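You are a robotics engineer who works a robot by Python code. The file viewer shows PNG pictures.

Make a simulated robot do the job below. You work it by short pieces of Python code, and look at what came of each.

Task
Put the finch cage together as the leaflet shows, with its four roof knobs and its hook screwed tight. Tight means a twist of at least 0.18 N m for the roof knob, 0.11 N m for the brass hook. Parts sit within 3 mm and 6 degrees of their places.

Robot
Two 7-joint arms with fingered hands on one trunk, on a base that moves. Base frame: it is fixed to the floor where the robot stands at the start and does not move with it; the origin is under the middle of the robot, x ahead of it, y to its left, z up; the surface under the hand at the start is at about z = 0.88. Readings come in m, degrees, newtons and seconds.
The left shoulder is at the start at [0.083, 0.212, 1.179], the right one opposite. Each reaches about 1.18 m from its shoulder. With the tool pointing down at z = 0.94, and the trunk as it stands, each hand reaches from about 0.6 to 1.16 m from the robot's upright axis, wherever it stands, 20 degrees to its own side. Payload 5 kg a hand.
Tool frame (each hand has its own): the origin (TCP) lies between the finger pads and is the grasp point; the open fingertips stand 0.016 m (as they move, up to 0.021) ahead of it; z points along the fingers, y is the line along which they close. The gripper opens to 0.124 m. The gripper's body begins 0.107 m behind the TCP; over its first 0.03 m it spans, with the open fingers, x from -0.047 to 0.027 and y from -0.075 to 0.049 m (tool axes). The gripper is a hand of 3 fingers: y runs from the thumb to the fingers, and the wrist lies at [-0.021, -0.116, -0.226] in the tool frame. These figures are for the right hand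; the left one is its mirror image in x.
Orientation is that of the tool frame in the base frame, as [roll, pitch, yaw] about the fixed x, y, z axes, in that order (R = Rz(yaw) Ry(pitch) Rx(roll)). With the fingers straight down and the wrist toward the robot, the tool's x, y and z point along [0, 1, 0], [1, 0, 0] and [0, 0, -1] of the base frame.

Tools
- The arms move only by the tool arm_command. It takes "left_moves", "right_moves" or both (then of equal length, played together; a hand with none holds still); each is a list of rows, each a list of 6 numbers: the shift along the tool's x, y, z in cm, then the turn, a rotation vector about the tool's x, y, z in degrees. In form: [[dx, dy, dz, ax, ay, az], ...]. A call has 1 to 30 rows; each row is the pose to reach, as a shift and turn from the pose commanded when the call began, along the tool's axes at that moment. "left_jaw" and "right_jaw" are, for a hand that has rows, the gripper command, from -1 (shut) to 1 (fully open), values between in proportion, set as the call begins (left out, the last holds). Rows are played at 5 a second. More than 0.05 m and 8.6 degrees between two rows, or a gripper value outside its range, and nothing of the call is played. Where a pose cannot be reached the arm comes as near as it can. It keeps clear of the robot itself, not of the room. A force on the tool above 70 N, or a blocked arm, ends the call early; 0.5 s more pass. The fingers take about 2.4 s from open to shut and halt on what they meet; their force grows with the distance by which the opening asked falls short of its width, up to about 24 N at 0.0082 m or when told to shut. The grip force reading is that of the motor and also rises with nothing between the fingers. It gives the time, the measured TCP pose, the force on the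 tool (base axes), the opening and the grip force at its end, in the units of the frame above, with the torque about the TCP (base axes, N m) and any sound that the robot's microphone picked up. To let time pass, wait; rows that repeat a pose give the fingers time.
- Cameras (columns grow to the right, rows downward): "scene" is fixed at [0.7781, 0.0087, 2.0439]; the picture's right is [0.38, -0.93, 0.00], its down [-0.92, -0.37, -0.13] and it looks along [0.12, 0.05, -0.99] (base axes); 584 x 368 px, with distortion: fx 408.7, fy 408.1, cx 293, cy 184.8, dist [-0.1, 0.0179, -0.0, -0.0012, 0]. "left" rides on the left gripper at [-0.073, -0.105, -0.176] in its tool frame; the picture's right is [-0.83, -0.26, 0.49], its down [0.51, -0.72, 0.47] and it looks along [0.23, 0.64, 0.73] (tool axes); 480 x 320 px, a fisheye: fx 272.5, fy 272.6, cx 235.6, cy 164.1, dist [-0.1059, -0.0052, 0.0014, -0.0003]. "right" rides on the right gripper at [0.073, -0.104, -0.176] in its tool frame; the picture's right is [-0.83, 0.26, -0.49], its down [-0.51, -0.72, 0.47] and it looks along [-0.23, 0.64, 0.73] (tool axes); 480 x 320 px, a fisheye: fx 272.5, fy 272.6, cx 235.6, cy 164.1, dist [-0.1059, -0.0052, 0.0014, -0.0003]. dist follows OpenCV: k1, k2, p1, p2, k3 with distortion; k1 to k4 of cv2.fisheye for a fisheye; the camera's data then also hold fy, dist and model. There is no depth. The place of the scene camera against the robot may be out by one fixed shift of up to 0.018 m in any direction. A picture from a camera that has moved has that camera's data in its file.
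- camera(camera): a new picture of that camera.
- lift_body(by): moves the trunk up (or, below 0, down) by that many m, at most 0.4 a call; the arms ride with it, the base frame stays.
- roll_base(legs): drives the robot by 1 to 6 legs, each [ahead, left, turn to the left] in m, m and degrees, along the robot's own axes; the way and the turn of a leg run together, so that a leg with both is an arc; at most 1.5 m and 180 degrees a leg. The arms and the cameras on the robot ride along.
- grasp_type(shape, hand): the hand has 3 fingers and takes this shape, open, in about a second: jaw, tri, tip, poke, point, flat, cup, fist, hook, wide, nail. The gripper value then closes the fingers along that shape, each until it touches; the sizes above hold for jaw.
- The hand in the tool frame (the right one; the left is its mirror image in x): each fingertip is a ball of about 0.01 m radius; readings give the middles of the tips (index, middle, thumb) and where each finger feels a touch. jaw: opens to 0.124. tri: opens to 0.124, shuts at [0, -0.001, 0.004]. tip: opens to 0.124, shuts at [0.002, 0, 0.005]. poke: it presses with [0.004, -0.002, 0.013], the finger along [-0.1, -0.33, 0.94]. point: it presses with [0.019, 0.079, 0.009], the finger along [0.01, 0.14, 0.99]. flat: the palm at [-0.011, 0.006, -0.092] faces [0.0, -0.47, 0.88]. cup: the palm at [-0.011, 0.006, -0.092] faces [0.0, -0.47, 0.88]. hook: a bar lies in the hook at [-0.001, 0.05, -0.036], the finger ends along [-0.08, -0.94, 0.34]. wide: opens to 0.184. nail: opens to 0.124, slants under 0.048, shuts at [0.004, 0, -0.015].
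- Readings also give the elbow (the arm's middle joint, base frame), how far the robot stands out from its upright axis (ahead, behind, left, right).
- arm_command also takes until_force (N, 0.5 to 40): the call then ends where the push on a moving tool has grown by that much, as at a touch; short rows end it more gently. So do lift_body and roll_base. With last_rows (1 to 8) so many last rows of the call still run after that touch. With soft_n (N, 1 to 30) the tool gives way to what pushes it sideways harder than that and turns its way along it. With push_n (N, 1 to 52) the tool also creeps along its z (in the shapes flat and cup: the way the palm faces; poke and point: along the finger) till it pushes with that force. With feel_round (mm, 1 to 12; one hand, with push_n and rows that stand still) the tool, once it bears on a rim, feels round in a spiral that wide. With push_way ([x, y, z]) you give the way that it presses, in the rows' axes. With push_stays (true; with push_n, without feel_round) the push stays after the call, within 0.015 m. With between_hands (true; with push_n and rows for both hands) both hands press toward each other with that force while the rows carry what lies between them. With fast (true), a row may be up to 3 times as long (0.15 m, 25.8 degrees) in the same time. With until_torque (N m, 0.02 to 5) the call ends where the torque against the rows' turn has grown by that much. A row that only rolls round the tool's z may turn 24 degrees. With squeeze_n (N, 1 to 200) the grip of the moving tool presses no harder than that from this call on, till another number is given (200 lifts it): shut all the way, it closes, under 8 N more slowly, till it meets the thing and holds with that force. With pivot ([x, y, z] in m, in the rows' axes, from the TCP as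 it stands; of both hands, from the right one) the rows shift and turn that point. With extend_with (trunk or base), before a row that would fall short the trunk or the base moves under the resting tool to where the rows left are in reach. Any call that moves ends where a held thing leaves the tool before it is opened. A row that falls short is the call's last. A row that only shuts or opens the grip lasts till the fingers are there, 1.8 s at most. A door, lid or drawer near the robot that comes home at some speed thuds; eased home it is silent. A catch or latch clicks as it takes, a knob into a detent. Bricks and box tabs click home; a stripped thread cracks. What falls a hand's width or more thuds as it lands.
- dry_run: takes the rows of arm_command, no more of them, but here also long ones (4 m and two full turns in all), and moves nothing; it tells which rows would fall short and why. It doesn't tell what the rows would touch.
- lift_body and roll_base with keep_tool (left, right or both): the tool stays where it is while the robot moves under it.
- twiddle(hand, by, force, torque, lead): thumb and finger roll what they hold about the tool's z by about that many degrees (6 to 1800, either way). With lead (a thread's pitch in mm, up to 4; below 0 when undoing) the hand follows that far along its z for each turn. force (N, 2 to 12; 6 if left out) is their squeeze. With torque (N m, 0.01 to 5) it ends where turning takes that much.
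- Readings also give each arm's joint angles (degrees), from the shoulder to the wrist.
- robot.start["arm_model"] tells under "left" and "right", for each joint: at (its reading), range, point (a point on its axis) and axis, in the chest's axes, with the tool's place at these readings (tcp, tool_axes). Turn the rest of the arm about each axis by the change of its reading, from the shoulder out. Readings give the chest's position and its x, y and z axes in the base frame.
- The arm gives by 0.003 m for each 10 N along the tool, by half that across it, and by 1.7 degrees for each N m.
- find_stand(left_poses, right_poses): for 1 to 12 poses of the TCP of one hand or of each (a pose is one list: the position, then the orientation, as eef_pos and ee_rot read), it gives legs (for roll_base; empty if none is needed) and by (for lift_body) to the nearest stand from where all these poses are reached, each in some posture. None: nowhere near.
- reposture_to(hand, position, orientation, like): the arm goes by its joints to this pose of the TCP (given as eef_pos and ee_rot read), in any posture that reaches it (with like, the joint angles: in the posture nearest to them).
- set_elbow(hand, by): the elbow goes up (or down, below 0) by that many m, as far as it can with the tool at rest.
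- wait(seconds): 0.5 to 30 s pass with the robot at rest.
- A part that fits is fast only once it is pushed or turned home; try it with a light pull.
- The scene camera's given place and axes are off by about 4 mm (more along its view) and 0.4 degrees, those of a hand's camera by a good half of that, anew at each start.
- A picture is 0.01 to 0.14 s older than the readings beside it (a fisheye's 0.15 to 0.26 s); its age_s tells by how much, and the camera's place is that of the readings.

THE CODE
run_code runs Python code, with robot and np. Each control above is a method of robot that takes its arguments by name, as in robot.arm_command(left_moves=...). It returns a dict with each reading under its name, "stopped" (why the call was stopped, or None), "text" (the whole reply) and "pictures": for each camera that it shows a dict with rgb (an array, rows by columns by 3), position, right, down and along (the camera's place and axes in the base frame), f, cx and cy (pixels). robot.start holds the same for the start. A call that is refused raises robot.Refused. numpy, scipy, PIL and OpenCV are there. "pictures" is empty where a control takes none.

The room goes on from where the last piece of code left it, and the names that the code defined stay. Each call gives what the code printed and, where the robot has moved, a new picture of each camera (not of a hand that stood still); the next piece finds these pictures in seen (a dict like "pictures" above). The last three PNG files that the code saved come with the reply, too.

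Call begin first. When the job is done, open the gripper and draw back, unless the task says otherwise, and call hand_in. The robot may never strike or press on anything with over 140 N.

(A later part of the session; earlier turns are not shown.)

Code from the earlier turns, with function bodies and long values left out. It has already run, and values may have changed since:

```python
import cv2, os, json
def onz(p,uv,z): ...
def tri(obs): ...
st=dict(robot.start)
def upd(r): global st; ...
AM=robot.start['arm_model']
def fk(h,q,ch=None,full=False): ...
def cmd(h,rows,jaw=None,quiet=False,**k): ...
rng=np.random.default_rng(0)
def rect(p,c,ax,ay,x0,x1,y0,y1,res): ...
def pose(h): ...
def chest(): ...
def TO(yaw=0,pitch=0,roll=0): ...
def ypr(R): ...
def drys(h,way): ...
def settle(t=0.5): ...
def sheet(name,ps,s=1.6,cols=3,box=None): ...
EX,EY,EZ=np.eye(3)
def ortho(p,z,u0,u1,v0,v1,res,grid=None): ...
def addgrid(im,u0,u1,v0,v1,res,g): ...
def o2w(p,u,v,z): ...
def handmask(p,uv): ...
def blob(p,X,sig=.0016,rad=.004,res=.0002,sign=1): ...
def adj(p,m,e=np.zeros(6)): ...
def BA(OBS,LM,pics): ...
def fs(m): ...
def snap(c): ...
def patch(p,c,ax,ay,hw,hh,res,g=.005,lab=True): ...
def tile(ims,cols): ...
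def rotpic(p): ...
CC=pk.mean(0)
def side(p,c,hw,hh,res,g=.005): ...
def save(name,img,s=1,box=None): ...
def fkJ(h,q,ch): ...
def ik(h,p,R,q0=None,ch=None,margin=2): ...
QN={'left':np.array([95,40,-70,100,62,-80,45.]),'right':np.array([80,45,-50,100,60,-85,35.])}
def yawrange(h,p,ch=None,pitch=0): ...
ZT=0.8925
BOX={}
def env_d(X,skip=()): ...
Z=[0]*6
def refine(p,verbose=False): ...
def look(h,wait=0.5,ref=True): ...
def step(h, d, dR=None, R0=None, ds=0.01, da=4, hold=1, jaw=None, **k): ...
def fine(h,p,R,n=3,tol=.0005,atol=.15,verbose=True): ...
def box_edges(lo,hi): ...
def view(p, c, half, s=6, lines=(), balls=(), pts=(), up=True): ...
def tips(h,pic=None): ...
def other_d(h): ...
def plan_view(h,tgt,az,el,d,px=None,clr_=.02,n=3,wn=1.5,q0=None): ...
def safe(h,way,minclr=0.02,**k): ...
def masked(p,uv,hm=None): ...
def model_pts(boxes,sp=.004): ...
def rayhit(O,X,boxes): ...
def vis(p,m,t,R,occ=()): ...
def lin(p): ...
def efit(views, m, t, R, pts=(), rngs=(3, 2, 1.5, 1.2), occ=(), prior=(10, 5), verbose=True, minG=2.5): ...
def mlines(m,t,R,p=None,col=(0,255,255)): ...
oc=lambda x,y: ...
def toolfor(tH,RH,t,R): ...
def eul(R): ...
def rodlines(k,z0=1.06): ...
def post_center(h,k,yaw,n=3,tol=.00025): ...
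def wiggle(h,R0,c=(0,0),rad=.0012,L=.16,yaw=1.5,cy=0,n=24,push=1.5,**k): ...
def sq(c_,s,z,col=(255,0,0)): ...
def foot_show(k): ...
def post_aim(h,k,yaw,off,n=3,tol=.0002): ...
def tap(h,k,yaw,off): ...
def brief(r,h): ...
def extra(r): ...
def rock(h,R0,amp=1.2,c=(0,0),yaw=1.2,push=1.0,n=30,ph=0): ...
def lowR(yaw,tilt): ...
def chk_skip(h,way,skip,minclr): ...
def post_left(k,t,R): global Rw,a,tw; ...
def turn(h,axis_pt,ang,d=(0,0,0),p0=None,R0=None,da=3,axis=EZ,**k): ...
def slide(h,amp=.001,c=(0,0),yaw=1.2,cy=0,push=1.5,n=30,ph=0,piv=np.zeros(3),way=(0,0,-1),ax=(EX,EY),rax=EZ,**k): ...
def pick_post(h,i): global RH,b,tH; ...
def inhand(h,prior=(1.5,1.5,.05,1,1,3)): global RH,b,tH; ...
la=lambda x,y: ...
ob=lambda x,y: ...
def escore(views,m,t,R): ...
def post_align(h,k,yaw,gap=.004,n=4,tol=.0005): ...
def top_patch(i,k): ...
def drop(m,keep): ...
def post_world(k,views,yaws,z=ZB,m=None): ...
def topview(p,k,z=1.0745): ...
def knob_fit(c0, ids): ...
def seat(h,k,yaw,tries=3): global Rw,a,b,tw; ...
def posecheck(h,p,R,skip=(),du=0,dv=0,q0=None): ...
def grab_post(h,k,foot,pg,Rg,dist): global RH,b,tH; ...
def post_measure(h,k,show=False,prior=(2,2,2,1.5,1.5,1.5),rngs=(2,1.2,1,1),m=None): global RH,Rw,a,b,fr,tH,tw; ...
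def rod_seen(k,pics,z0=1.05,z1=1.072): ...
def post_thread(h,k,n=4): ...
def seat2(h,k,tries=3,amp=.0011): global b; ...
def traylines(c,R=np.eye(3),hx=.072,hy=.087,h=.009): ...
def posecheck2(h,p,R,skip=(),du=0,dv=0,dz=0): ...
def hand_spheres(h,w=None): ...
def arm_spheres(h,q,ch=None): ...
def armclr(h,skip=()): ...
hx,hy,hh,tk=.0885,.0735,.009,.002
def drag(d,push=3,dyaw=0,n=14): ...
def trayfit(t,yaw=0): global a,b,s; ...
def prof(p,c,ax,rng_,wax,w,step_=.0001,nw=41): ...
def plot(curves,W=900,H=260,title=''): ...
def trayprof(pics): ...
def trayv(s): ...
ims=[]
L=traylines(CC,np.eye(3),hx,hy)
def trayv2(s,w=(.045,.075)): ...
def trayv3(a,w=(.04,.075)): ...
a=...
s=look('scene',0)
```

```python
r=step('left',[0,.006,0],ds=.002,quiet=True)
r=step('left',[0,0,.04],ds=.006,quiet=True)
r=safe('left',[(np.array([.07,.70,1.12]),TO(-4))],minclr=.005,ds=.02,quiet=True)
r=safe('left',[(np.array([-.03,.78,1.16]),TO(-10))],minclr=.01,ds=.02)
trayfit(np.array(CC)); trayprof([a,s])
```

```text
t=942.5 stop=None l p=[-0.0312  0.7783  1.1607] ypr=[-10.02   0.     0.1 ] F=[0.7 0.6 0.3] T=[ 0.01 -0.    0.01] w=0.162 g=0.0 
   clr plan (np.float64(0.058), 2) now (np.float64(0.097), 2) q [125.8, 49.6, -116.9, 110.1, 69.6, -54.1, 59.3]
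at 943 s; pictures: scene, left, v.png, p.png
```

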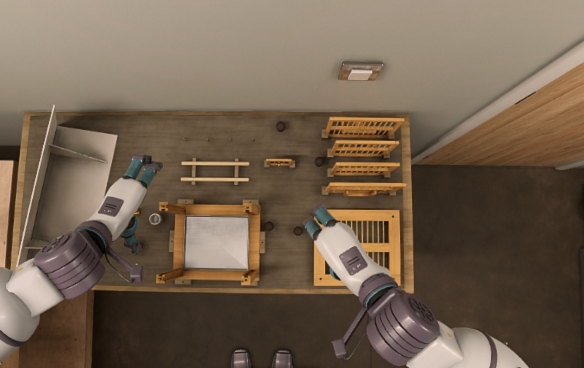

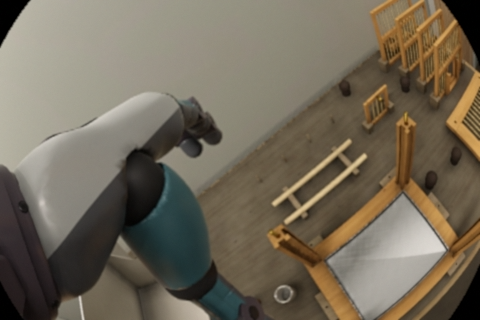

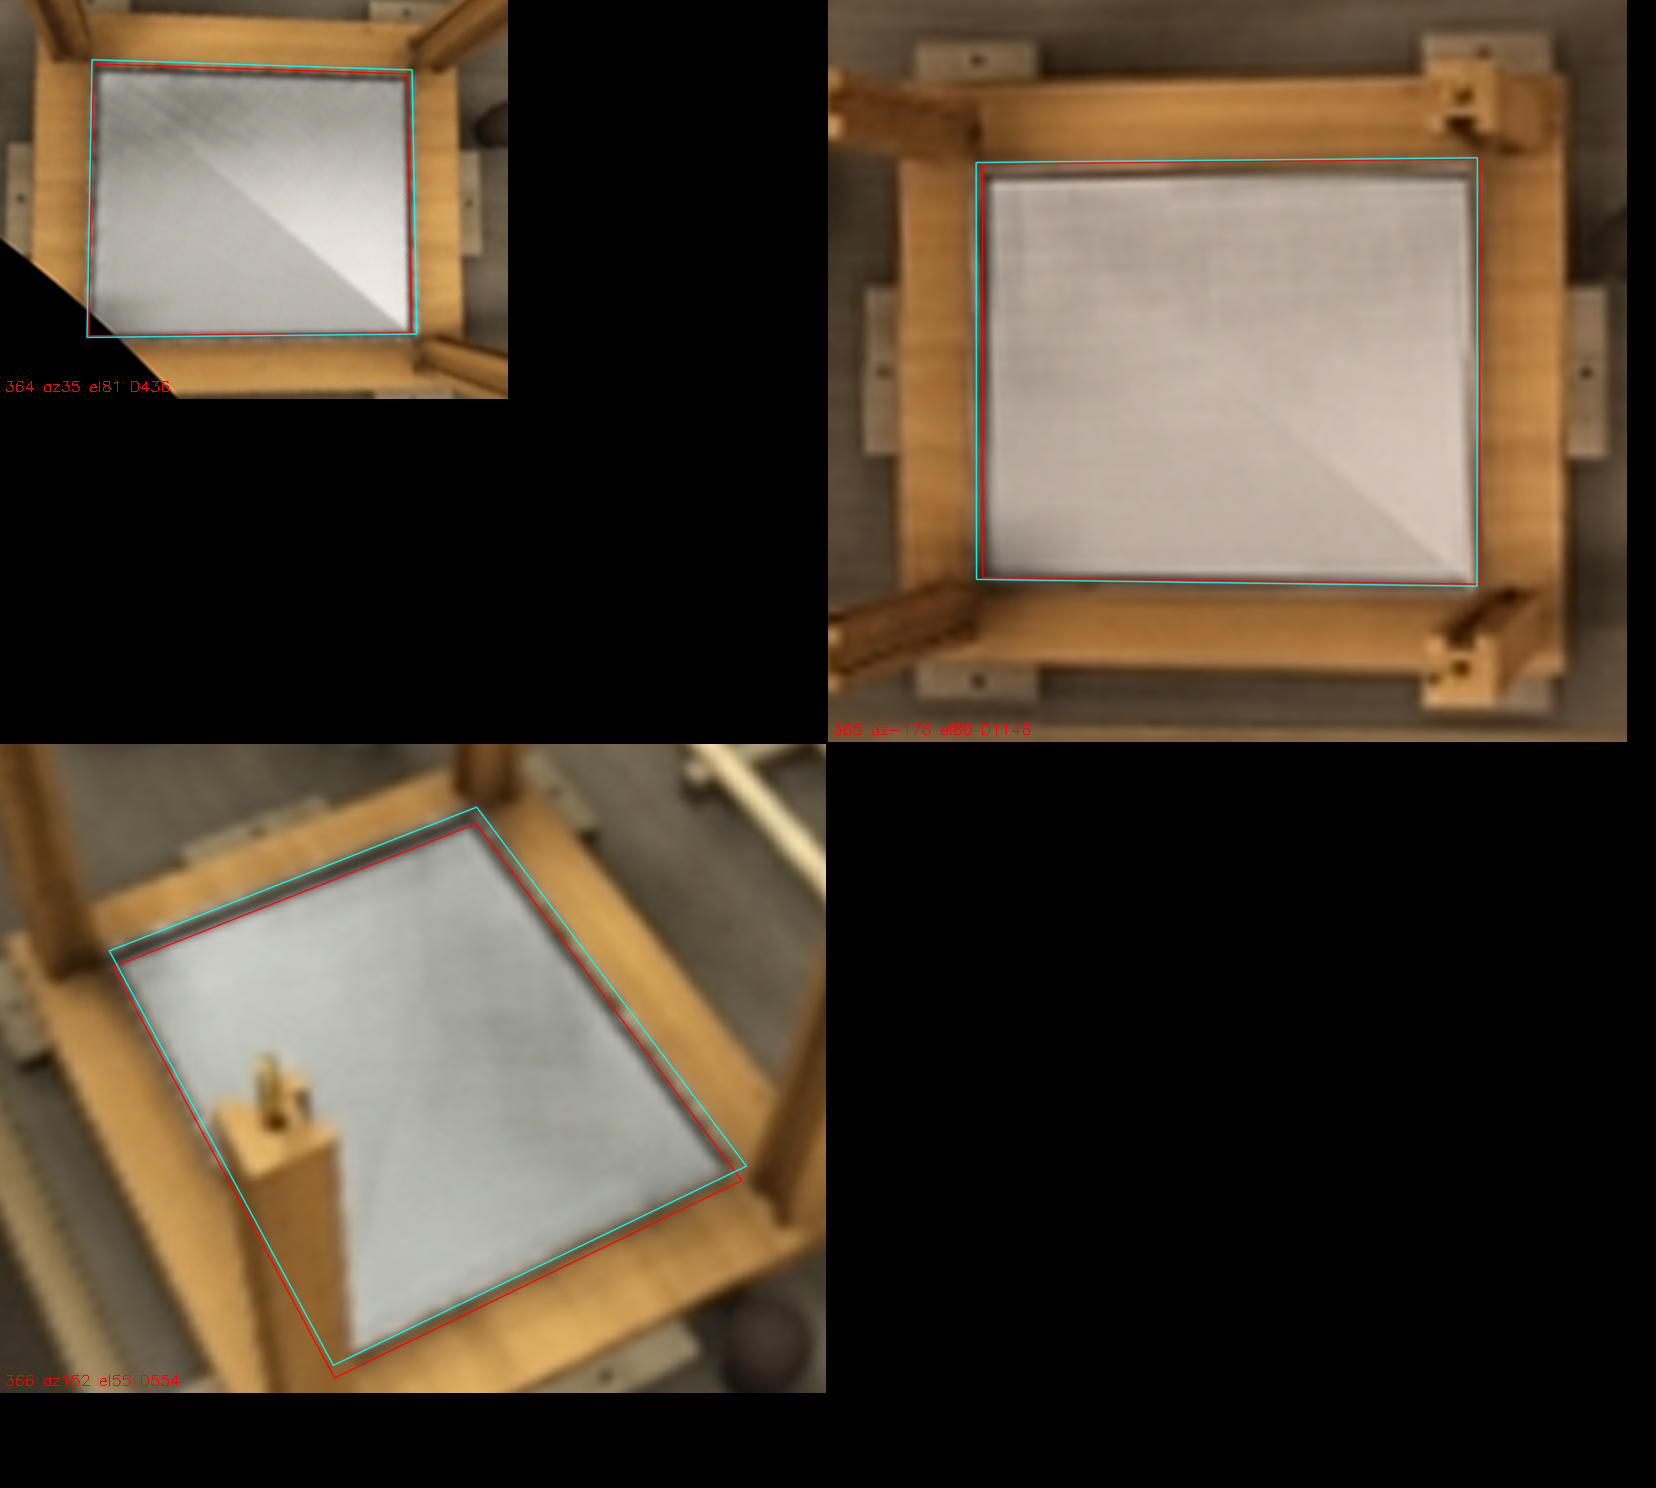

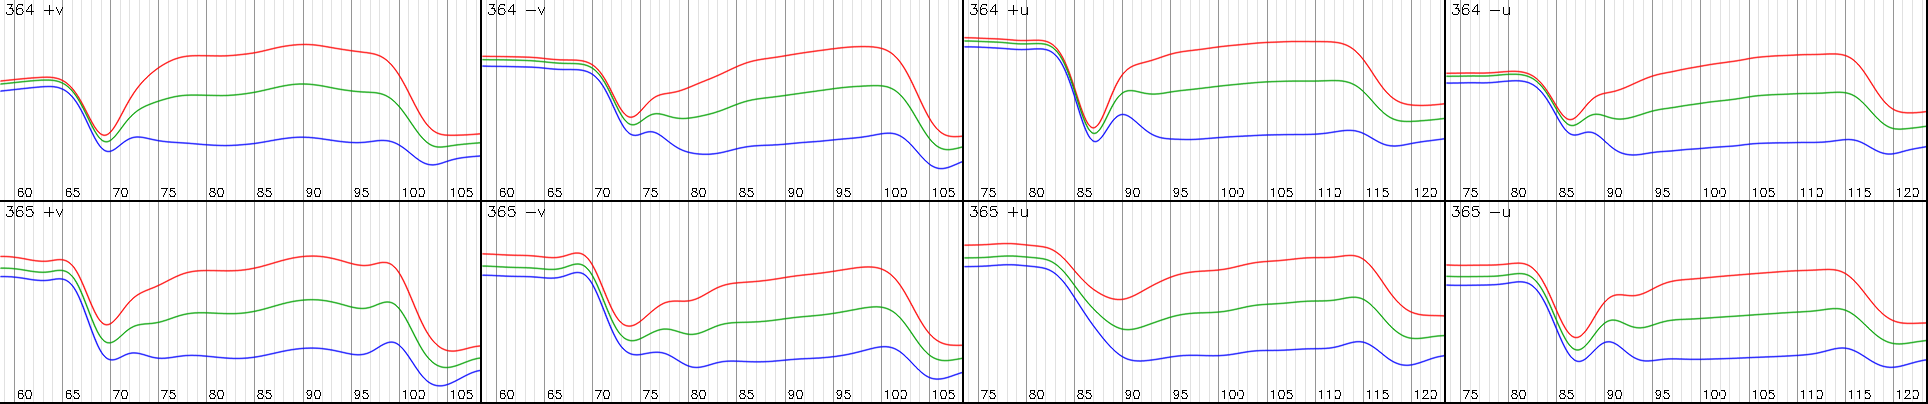

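```python
r=safe('left',[(np.array([.078,.700,1.12]),TO(0)),(np.array([.078,.700,.935]),TO(0))],minclr=.01,ds=.025)
a=look('left')
r=step('left',np.array([.078,.701,.9098])-a['p'],TO(0,.5)@a['R'].T,a['R'],ds=.003,until_force=1.5)
a=look('left'); print(a['p'],a.get('nlm'),trayv3(a),st['left_fingertips'])
f0=trayv3(a)
for i in range(10):
    f,n_=trayv3(a); moved=((f-f0[0])-(n_-f0[1]))/2
    if moved>1.5: break
    r=step('left',[0,(.002 if a['p'][1]<.7045 else .001),0],ds=.001,quiet=True); a=look('left'); print(a['p'],a.get('nlm'),trayv3(a),r.get('left_touch'))
print(armclr('left',['base']))
```

```text
t=946.3 stop=None l p=[0.0801 0.7006 0.9351] ypr=[-0.22  0.   -0.2 ] F=[-0.5 -0.5  0.1] T=[-0.01  0.04  0.01] w=0.162 g=0.1 
   clr plan (np.float64(0.023), 11) now (np.float64(0.021), 11) q [106.7, 36.0, -122.0, 115.4, 38.2, -62.3, 100.9]
t=949.0 stop=None l p=[0.078  0.6995 0.9103] ypr=[ 0.28  0.6  -0.3 ] F=[-1.1 -0.2 -0.1] T=[-0.02  0.02  0.01] w=0.162 g=0.0 
[0.0784 0.7015 0.9106] 3 (np.float64(70.8), np.float64(75.7)) [[-0.0086, 0.0898, -0.0091], [0.0147, 0.0916, -0.0079], [0.0, -0.0911, -0.0095]]
[0.0789 0.7033 0.9106] 3 (np.float64(70.9), np.float64(75.7)) None
[0.0788 0.7055 0.9105] 3 (np.float64(70.7), np.float64(76.0)) None
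[0.0788 0.7064 0.9108] 3 (np.float64(70.9), np.float64(76.1)) None
[0.0787 0.7072 0.9106] 3 (np.float64(70.7), np.float64(76.6)) None
[0.0789 0.7084 0.9105] 3 (np.float64(70.6), np.float64(76.4)) None
[0.0789 0.7093 0.9106] 3 (np.float64(70.9), np.float64(76.4)) None
[0.0789 0.7102 0.9104] 3 (np.float64(71.6), np.float64(75.6)) [None, None, [0.0001, -0.0819, -0.0053]]
[0.0787 0.7111 0.9107] 3 (np.float64(72.8), np.float64(74.5)) None
(np.float64(0.007), 11)
at 958 s; pictures: scene, left
```

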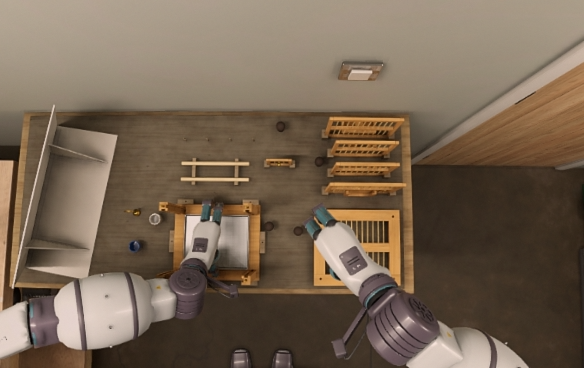

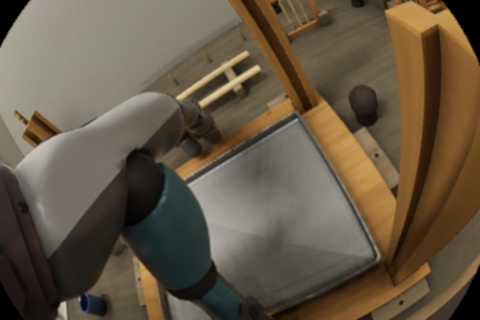

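```python
r=step('left',[0,-.008,0.001],ds=.002,quiet=True)
r=step('left',[0,0,.04],ds=.006,quiet=True)
r=safe('left',[(np.array([.07,.70,1.12]),TO(-4))],minclr=.005,ds=.02,quiet=True)
r=safe('left',[(np.array([-.03,.78,1.16]),TO(-10))],minclr=.01,ds=.02)
a=look('left'); s=look('scene',0); trayprof([a,s])
```

```text
t=965.6 stop=None l p=[-0.0284  0.7784  1.1599] ypr=[-10.22   0.1    0.1 ] F=[-0.5  0.7 -0.1] T=[ 0.01 -0.   -0.02] w=0.1621 g=0.1 
   clr plan (np.float64(0.059), 2) now (np.float64(0.095), 2) q [127.2, 49.4, -118.1, 110.4, 69.7, -53.4, 59.7]
at 966 s; pictures: scene, left, p.png
```

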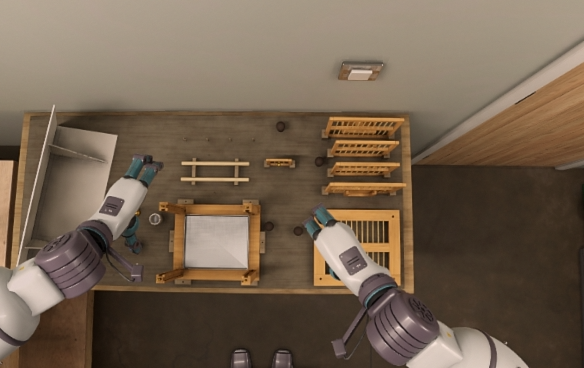

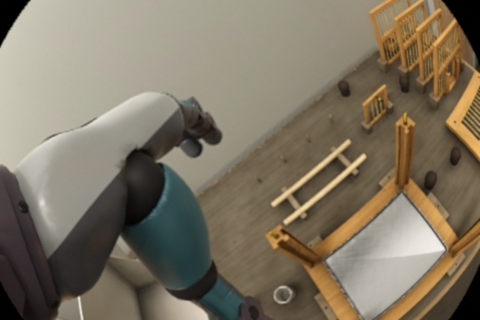

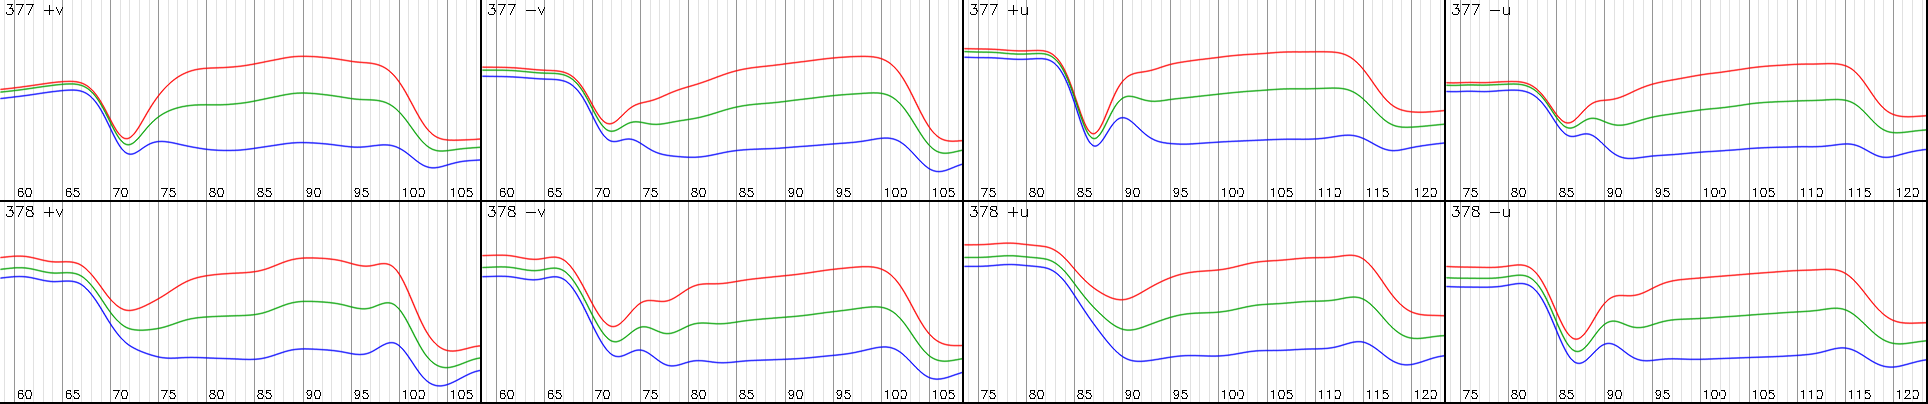

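```python
BOX['tray']=(CC+[-.089,-.074,0],CC+[.089,.074,.010])
r=safe('left',[(np.array([.09,.80,1.22]),TO(0))],minclr=.03)
upd(robot.grasp_type(shape='tri',hand='left'))
r=cmd('left',[Z]*10,jaw=-.52,quiet=True); print(st['left_gripper_width'],st['left_fingertips'])
q=plan_view('right',np.array([.09,.80,1.25]),0,0,.30,px=(150,130),n=4,clr_=.04)
print(fk('right',q)[0])
```

```text
t=967.7 stop=None l p=[0.0913 0.8011 1.222 ] ypr=[ 0.18 -0.3  -0.2 ] F=[-0.5 -0.8  0.1] T=[-0.02  0.02 -0.02] w=0.1621 g=0.0 
   clr plan (np.float64(0.104), 2) now (np.float64(0.153), 11) q [128.5, 33.7, -113.9, 103.9, 73.2, -63.9, 75.9]
0.0302 [[-0.0128, 0.0245, 0.0057], [0.0119, 0.0254, 0.0044], [0.0, -0.026, 0.0038]]
right 0 [ 134.   -8. -130.  115.   63. -109.  166.] 0.995 {'d': np.float64(0.292), 'obl': 54, 'px': array([192., 115.]), 'clr': np.float64(0.037), 'p': array([0.0805, 0.6885, 1.1862]), 'ypr': array([-50.,  42.,  20.])}
[0.0805 0.6885 1.1862]
at 972 s; pictures: scene, left
```

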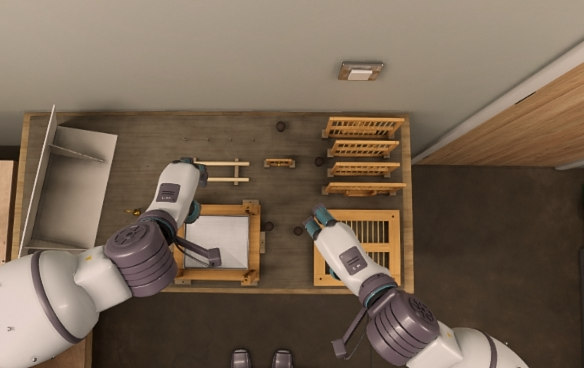

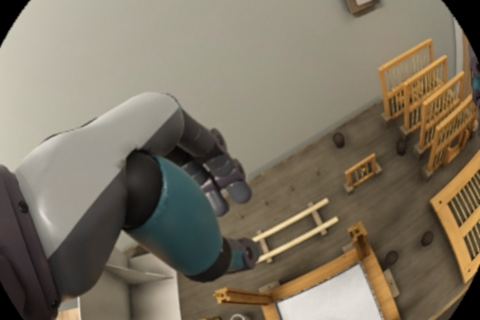

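```python
def grid(im,x0,y0,res,stp=.01,lab=True,col=(255,255,255)):
    im=im.copy(); o=im.copy(); H,W=im.shape[:2]
    for k in range(int(np.ceil(x0/stp)),int((x0+W*res)/stp)+1):
        X=int(round((k*stp-x0)/res)); cv2.line(o,(X,0),(X,H),col,1)
    for k in range(int(np.ceil(y0/stp)),int((y0+H*res)/stp)+1):
        Y=int(round((k*stp-y0)/res)); cv2.line(o,(0,Y),(W,Y),col,1)
    im=cv2.addWeighted(im,.75,o,.25,0)
    if lab:
        for k in range(int(np.ceil(x0/stp)),int((x0+W*res)/stp)+1): cv2.putText(im,f'{k*stp*1000:.0f}',(int((k*stp-x0)/res)+1,10),0,.35,(255,255,0),1)
        for k in range(int(np.ceil(y0/stp)),int((y0+H*res)/stp)+1): cv2.putText(im,f'{k*stp*1000:.0f}',(1,int((k*stp-y0)/res)-1),0,.35,(255,255,0),1)
    return im
def ortho(p,c,ax,ay,x0,x1,y0,y1,res=.0003,stp=.01): return grid(rect(p,np.array(c,float),np.array(ax,float),np.array(ay,float),x0,x1,y0,y1,res),x0,y0,res,stp)
def handview():
    b=look('right'); p,R=pose('left'); return ortho(b,p,R[:,1],R[:,2],-.11,.10,-.13,.04,.0003)
ims=[handview()]
r=cmd('left',[Z]*5,jaw=-.87,quiet=True); print(st['left_gripper_width'],st['left_fingertips']); ims.append(handview())
upd(robot.grasp_type(shape='nail',hand='left'))
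r=cmd('left',[Z]*10,jaw=-.52,quiet=True); print(st['left_gripper_width'],st['left_fingertips']); ims.append(handview())
r=cmd('left',[Z]*5,jaw=-.87,quiet=True); print(st['left_gripper_width'],st['left_fingertips']); ims.append(handview())
save('v.png',tile(ims,2)); b=look('right',0); print(b['position'])
```

```text
0.0089 [[-0.0111, 0.0141, 0.0055], [0.0119, 0.0142, 0.0051], [0.0, -0.0154, 0.0031]]
0.0298 [[-0.005, 0.0254, -0.0135], [0.0134, -0.0036, -0.0574], [-0.0032, -0.0257, -0.0163]]
0.0076 [[-0.0062, 0.0141, -0.0147], [0.0134, -0.0036, -0.0574], [-0.0036, -0.0148, -0.0162]]
[0.3564 0.5557 1.3612]
at 983 s; pictures: scene, left, v.png
```

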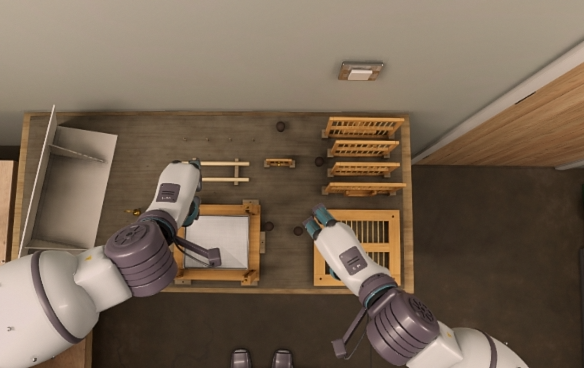

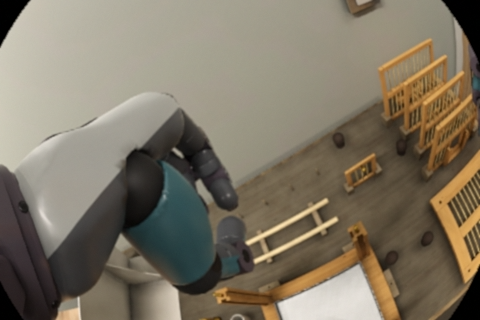

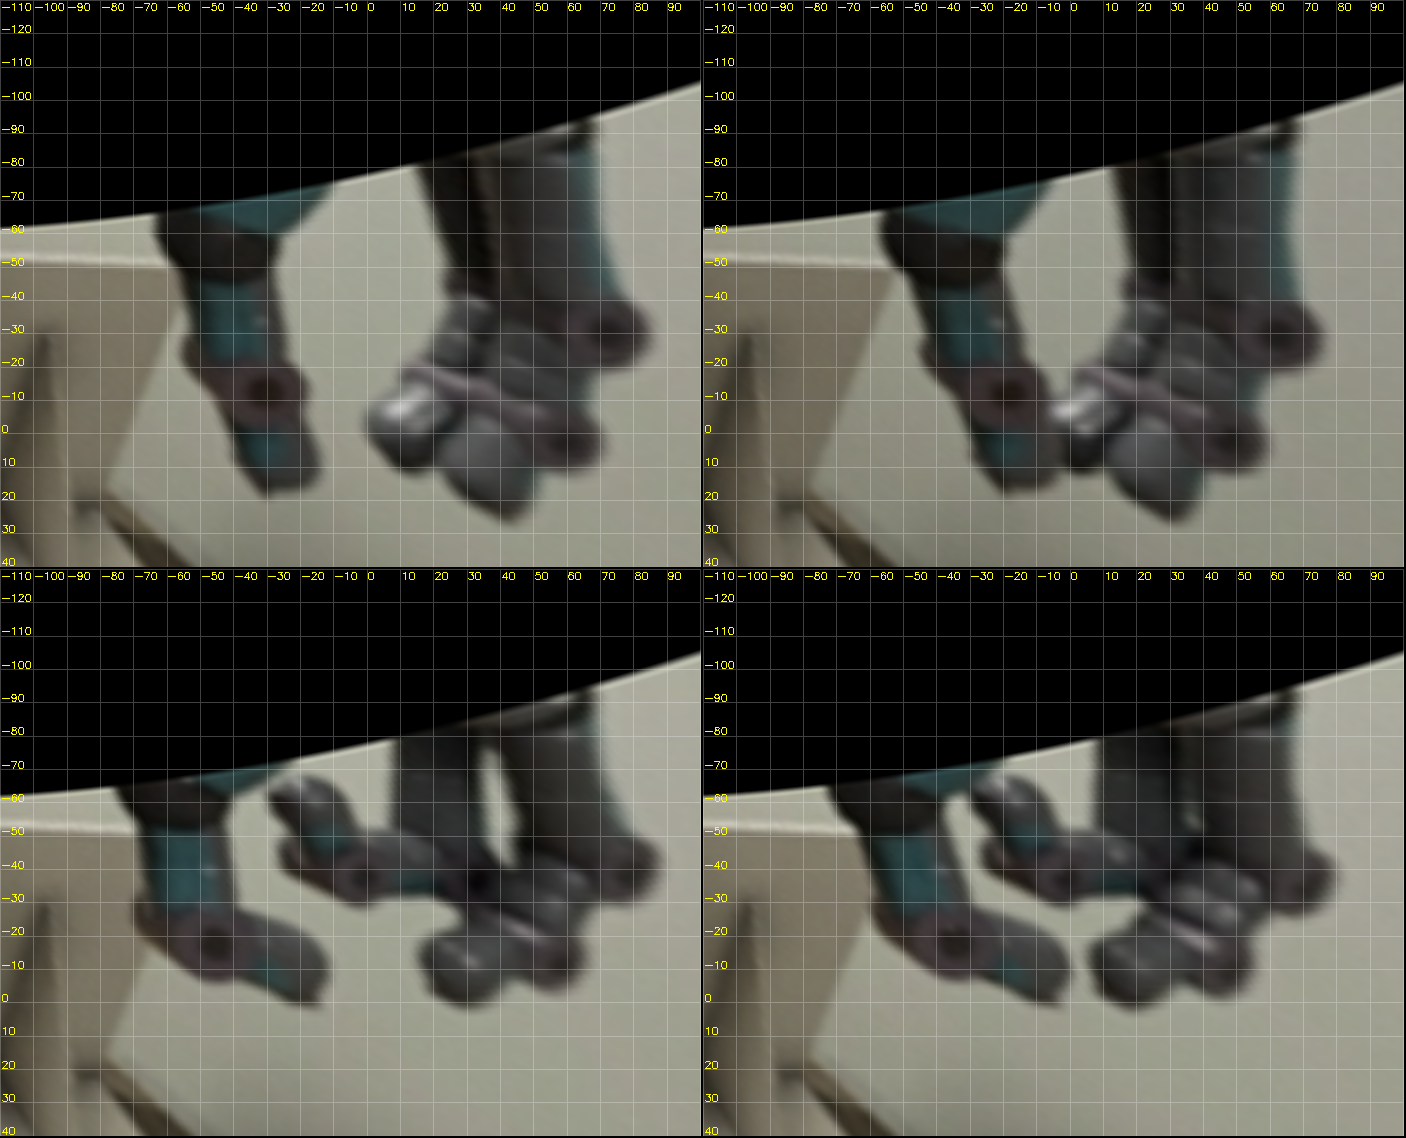

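```python
upd(robot.grasp_type(shape='tri',hand='left'))
r=cmd('left',[Z]*10,jaw=-.52,quiet=True)
r=safe('right',[(np.array([.62,.74,1.22]),TO(10,10))],minclr=.03)
r=safe('left',[(np.array([.17,.97,1.10]),TO(-25,0))],minclr=.03)
a=look('left'); b=look('right',0); s=look('scene',0)
save('a.png',a['rgb'],3); save('b.png',b['rgb'],3)
print(a['position'],b['position'])
```

```text
t=990.6 stop=None r p=[0.6202 0.7399 1.2193] ypr=[9.95 9.9  0.2 ] F=[0.5 1.  0.4] T=[-0.03  0.    0.01] w=0.0416 g=0.1 
   clr plan (np.float64(0.167), 0) now (np.float64(0.17), 0) q [85.8, 81.4, -64.5, 108.0, 76.6, -55.0, 19.6]
t=992.9 stop=None l p=[0.1681 0.9705 1.0999] ypr=[-24.82  -0.2   -0.1 ] F=[0.9 0.3 0.2] T=[-0.02 -0.02  0.02] w=0.0285 g=0.0 
   clr plan (np.float64(0.038), 5) now (np.float64(0.038), 5) q [110.4, 18.6, -109.7, 66.8, 86.7, -43.9, 29.4]
[0.1905 0.8453 1.2758] [0.5709 0.5945 1.3726]
at 993 s; pictures: scene, right, left, a.png, b.png
```

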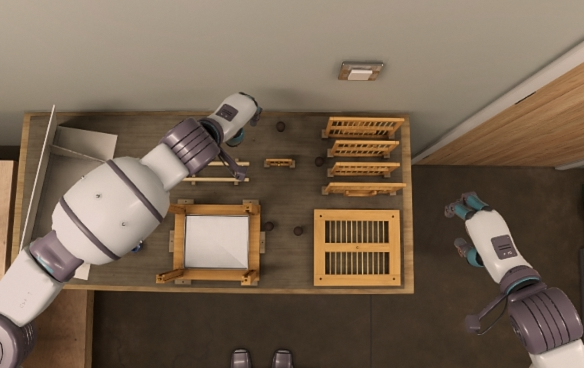

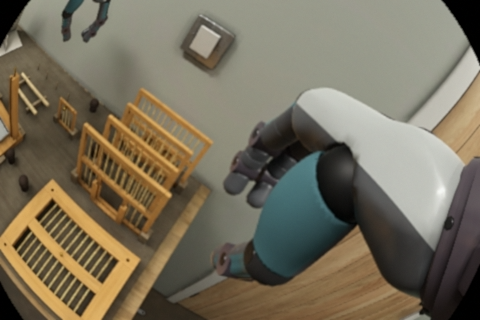

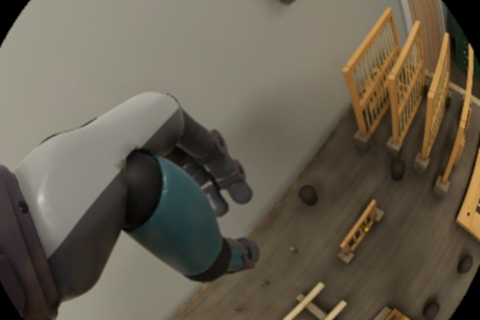

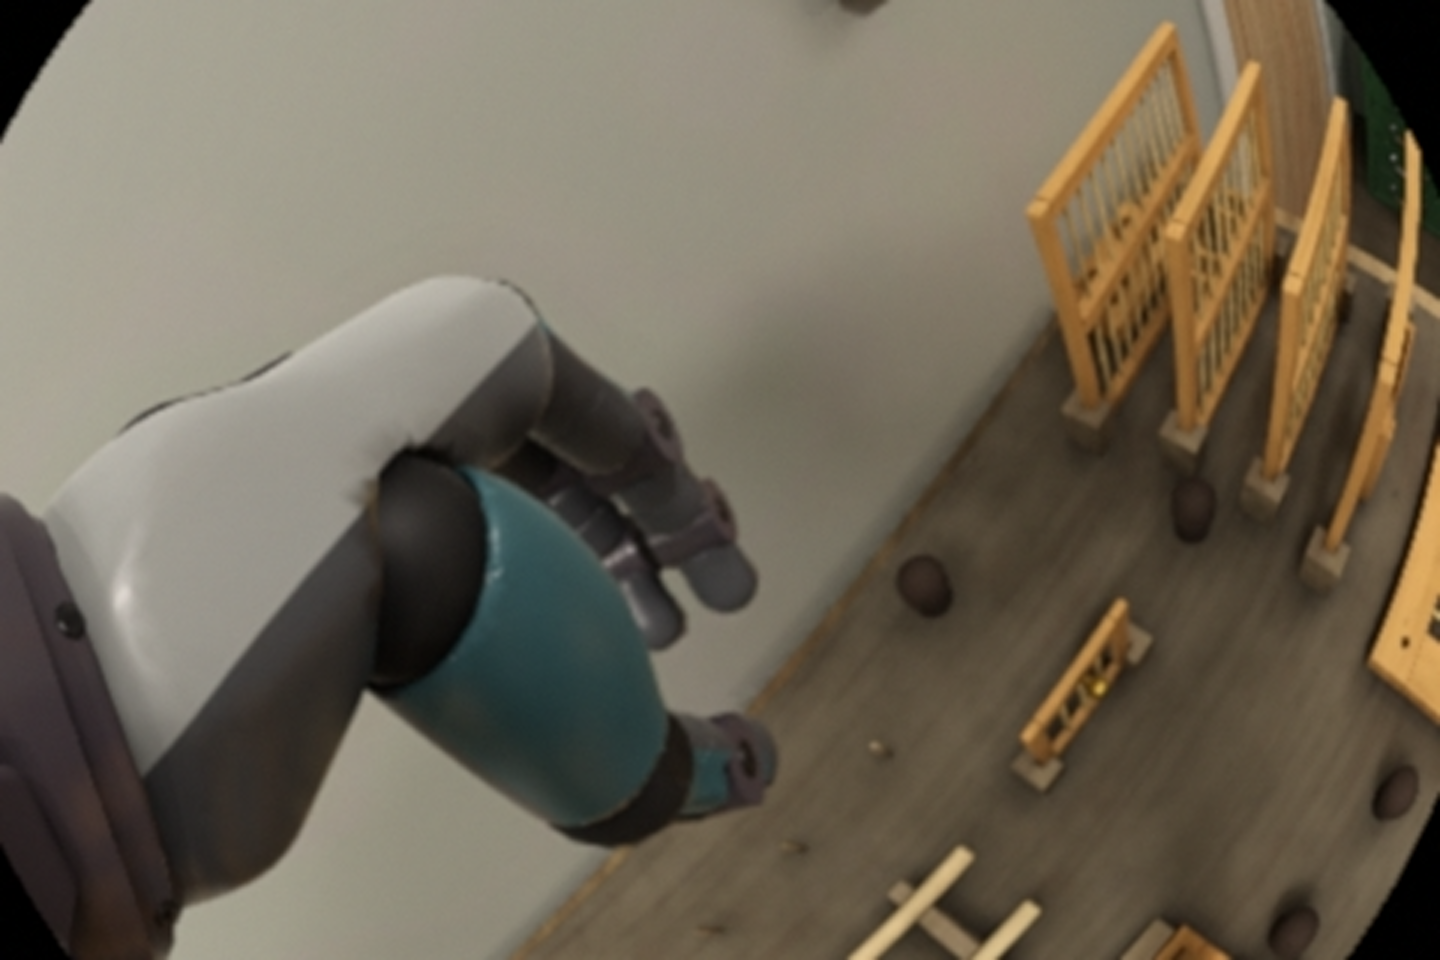

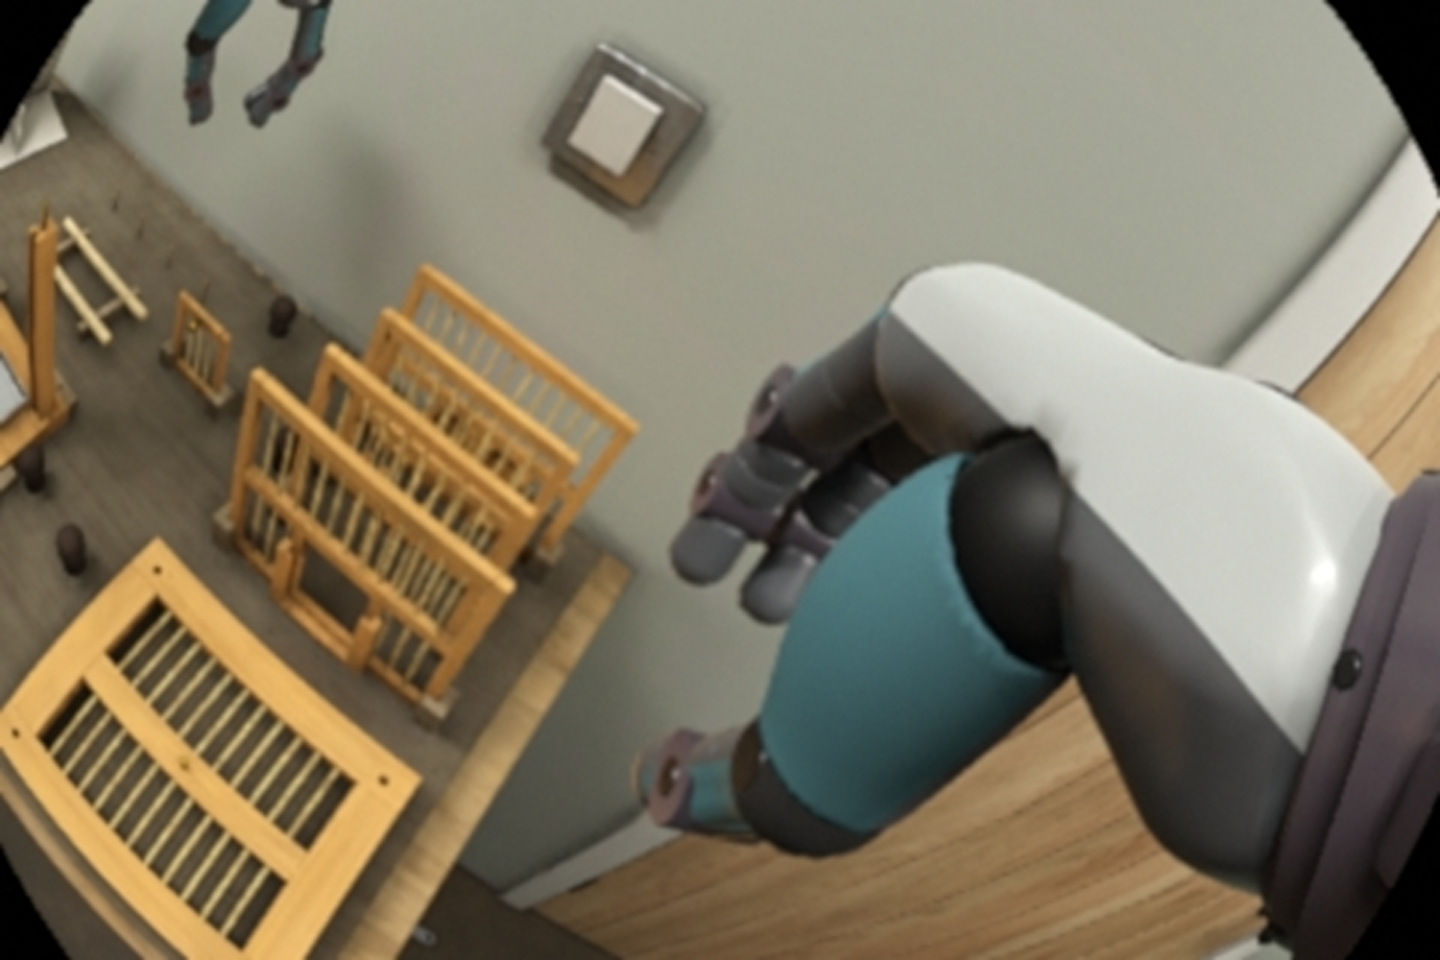

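```python
save('s.png',s['rgb'],8,(310,50,420,210))
c=np.array([.44,.96,.97])
save('v.png',view(a,c,(.15,.13),7))
print(tri([(b,(603/3-.33,45/3-.33)),(s,(343,62.5))]),tri([(b,(706/3-.33,108/3-.33)),(s,(383,63))]),tri([(b,(541/3-.33,143/3-.33)),(s,(338.5,79))]))
print(onz(b,(633/3-.33,571/3-.33),ZT),onz(s,(409,114),ZT))
```

```text
(array([0.3865, 1.0752, 1.2355]), [[-0.1, -0.0], [0.1, -0.0]]) (array([0.4694, 1.0752, 1.237 ]), [[0.1, 0.0], [-0.1, 0.0]]) (array([0.3865, 1.0724, 1.1522]), [[0.1, 0.0], [-0.1, 0.0]])
[0.6251 1.0695 0.8925] [0.6241 1.0744 0.8925]
at 993 s; pictures: s.png, v.png
```

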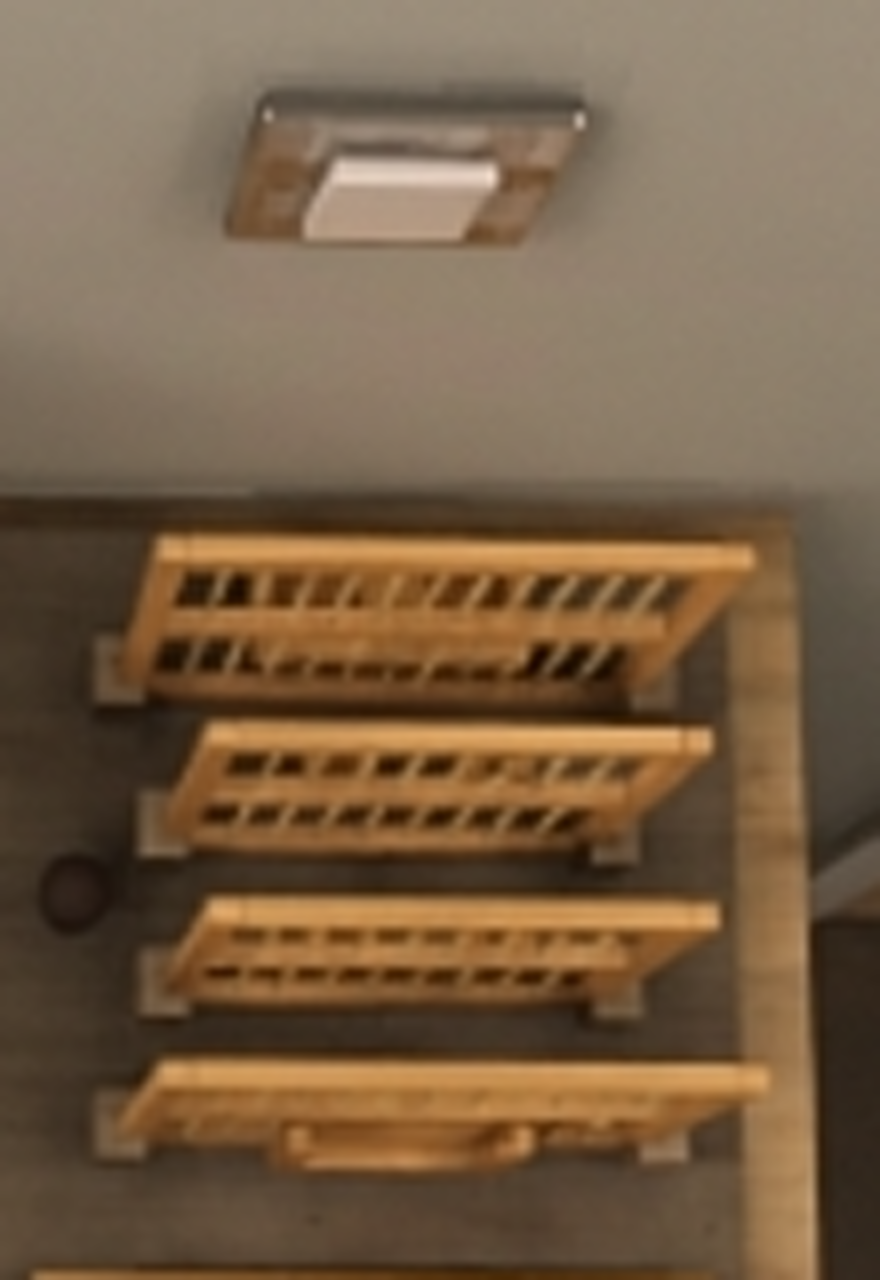

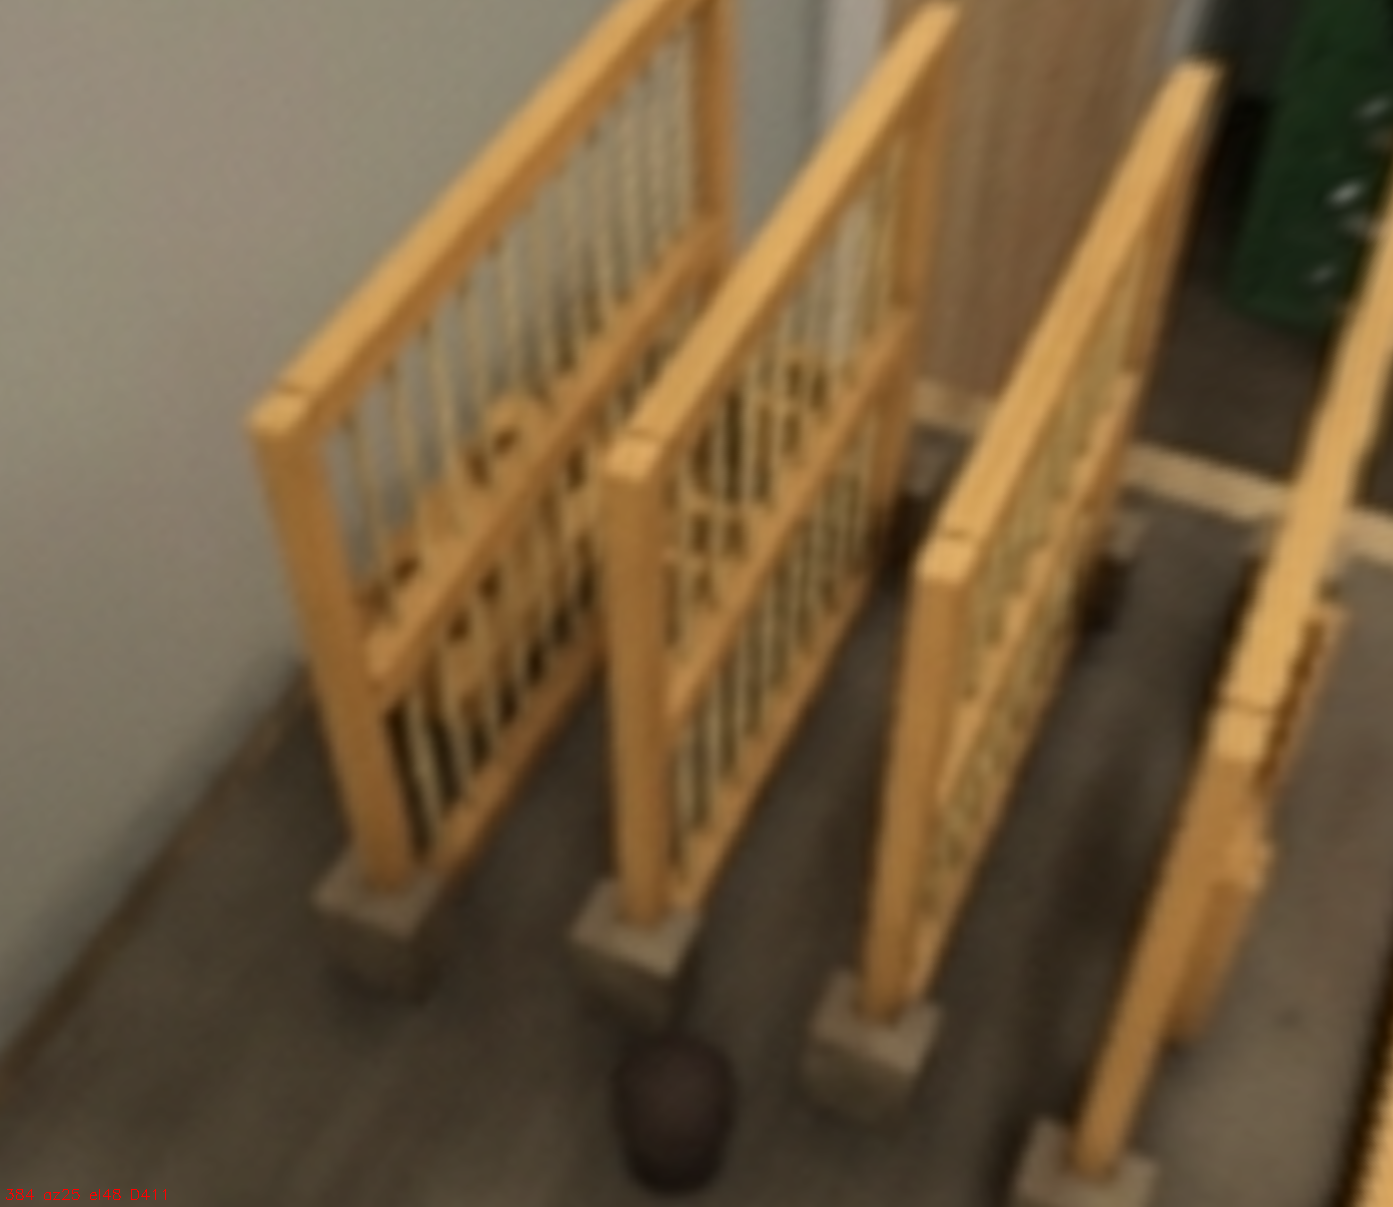

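```python
BOX['switch']=(np.array([.384,1.062,1.15]),np.array([.472,1.09,1.24]))
def allik(h,p,R,du=0,dv=0,dz=0,n=14,skip=(),show=True):
    c_=chest(); ch=(c_[0]+[du,dv,dz],c_[1]); rg=np.array(AM[h]['range']); out=[]
    for k in range(n):
        q0=np.array(QN[h],float); q0[[0,1,2,3]]+=rng.normal(0,20,4); q0[4:]=rng.uniform(rg[4:,0]*.9,rg[4:,1]*.9); q0=np.clip(q0,rg[:,0]+2,rg[:,1]-2)
        q,ep,er=ik(h,np.array(p),R,q0,ch)
        if ep<1 and er<1:
            X_,r_=arm_spheres(h,q,ch); d=(env_d(X_,skip=skip)-r_); d[:3]=1; mg=np.minimum(q-rg[:,0],rg[:,1]-q).min(); out.append((round(mg),q.round(),round(d.min(),3)))
    out.sort(key=lambda o:-o[0])
    if show: print(h,np.round(p,3),ypr(R).round(),du,dv,*[f'\n    m{o[0]} {o[1]} c{o[2]}' for o in out[:3]])
    return out
for h_ in('right','left'):
  for du in ((0,.2) if h_=='right' else (0,-.2)):
    for z in(1.06,1.245): allik(h_,[CC[0],.7873,z],TO(180,4),du=du)
```

```text
right [0.078 0.787 1.06 ] [180.   4.   0.] 0 0 
    m6 [ 105.   -3. -115.   39.  -43.  109.   40.] c0.074 
    m5 [ 103.   -2. -110.   39.  -47.  110.   41.] c0.074 
    m3 [ 102.   -2. -106.   39.  -51.  112.   43.] c0.074
right [0.078 0.787 1.245] [180.   4.   0.] 0 0
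right [0.078 0.787 1.06 ] [180.   4.   0.] 0.2 0
right [0.078 0.787 1.245] [180.   4.   0.] 0.2 0
left [0.078 0.787 1.06 ] [180.   4.   0.] 0 0 
    m11 [ 112.    9. -127.   53.  143. -104. -147.] c0.073 
    m7 [ 107.   12. -113.   53.  -48.  108.   38.] c0.073 
    m2 [ 118.    4. -145.   53.  -21.   99.   25.] c0.073
left [0.078 0.787 1.245] [180.   4.   0.] 0 0 
    m4 [ 129.    4. -143.   52.  -17.  111.   28.] c0.093 
    m3 [ 130.    3. -144.   52.  -16.  111.   27.] c0.093 
    m3 [ 129.    4. -142.   52.  -18.  112.   28.] c0.093
left [0.078 0.787 1.06 ] [180.   4.   0.] -0.2 0 
    m5 [ 106.  -16. -138.   25.  -21.  110.   33.] c0.073 
    m3 [ 104.  -14. -123.   25.  -35.  112.   37.] c0.073 
    m3 [ 104.  -14. -127.   25.  -32.  112.   36.] c0.073
left [0.078 0.787 1.245] [180.   4.   0.] -0.2 0
at 993 s; pictures: none, as the robot has not moved
```

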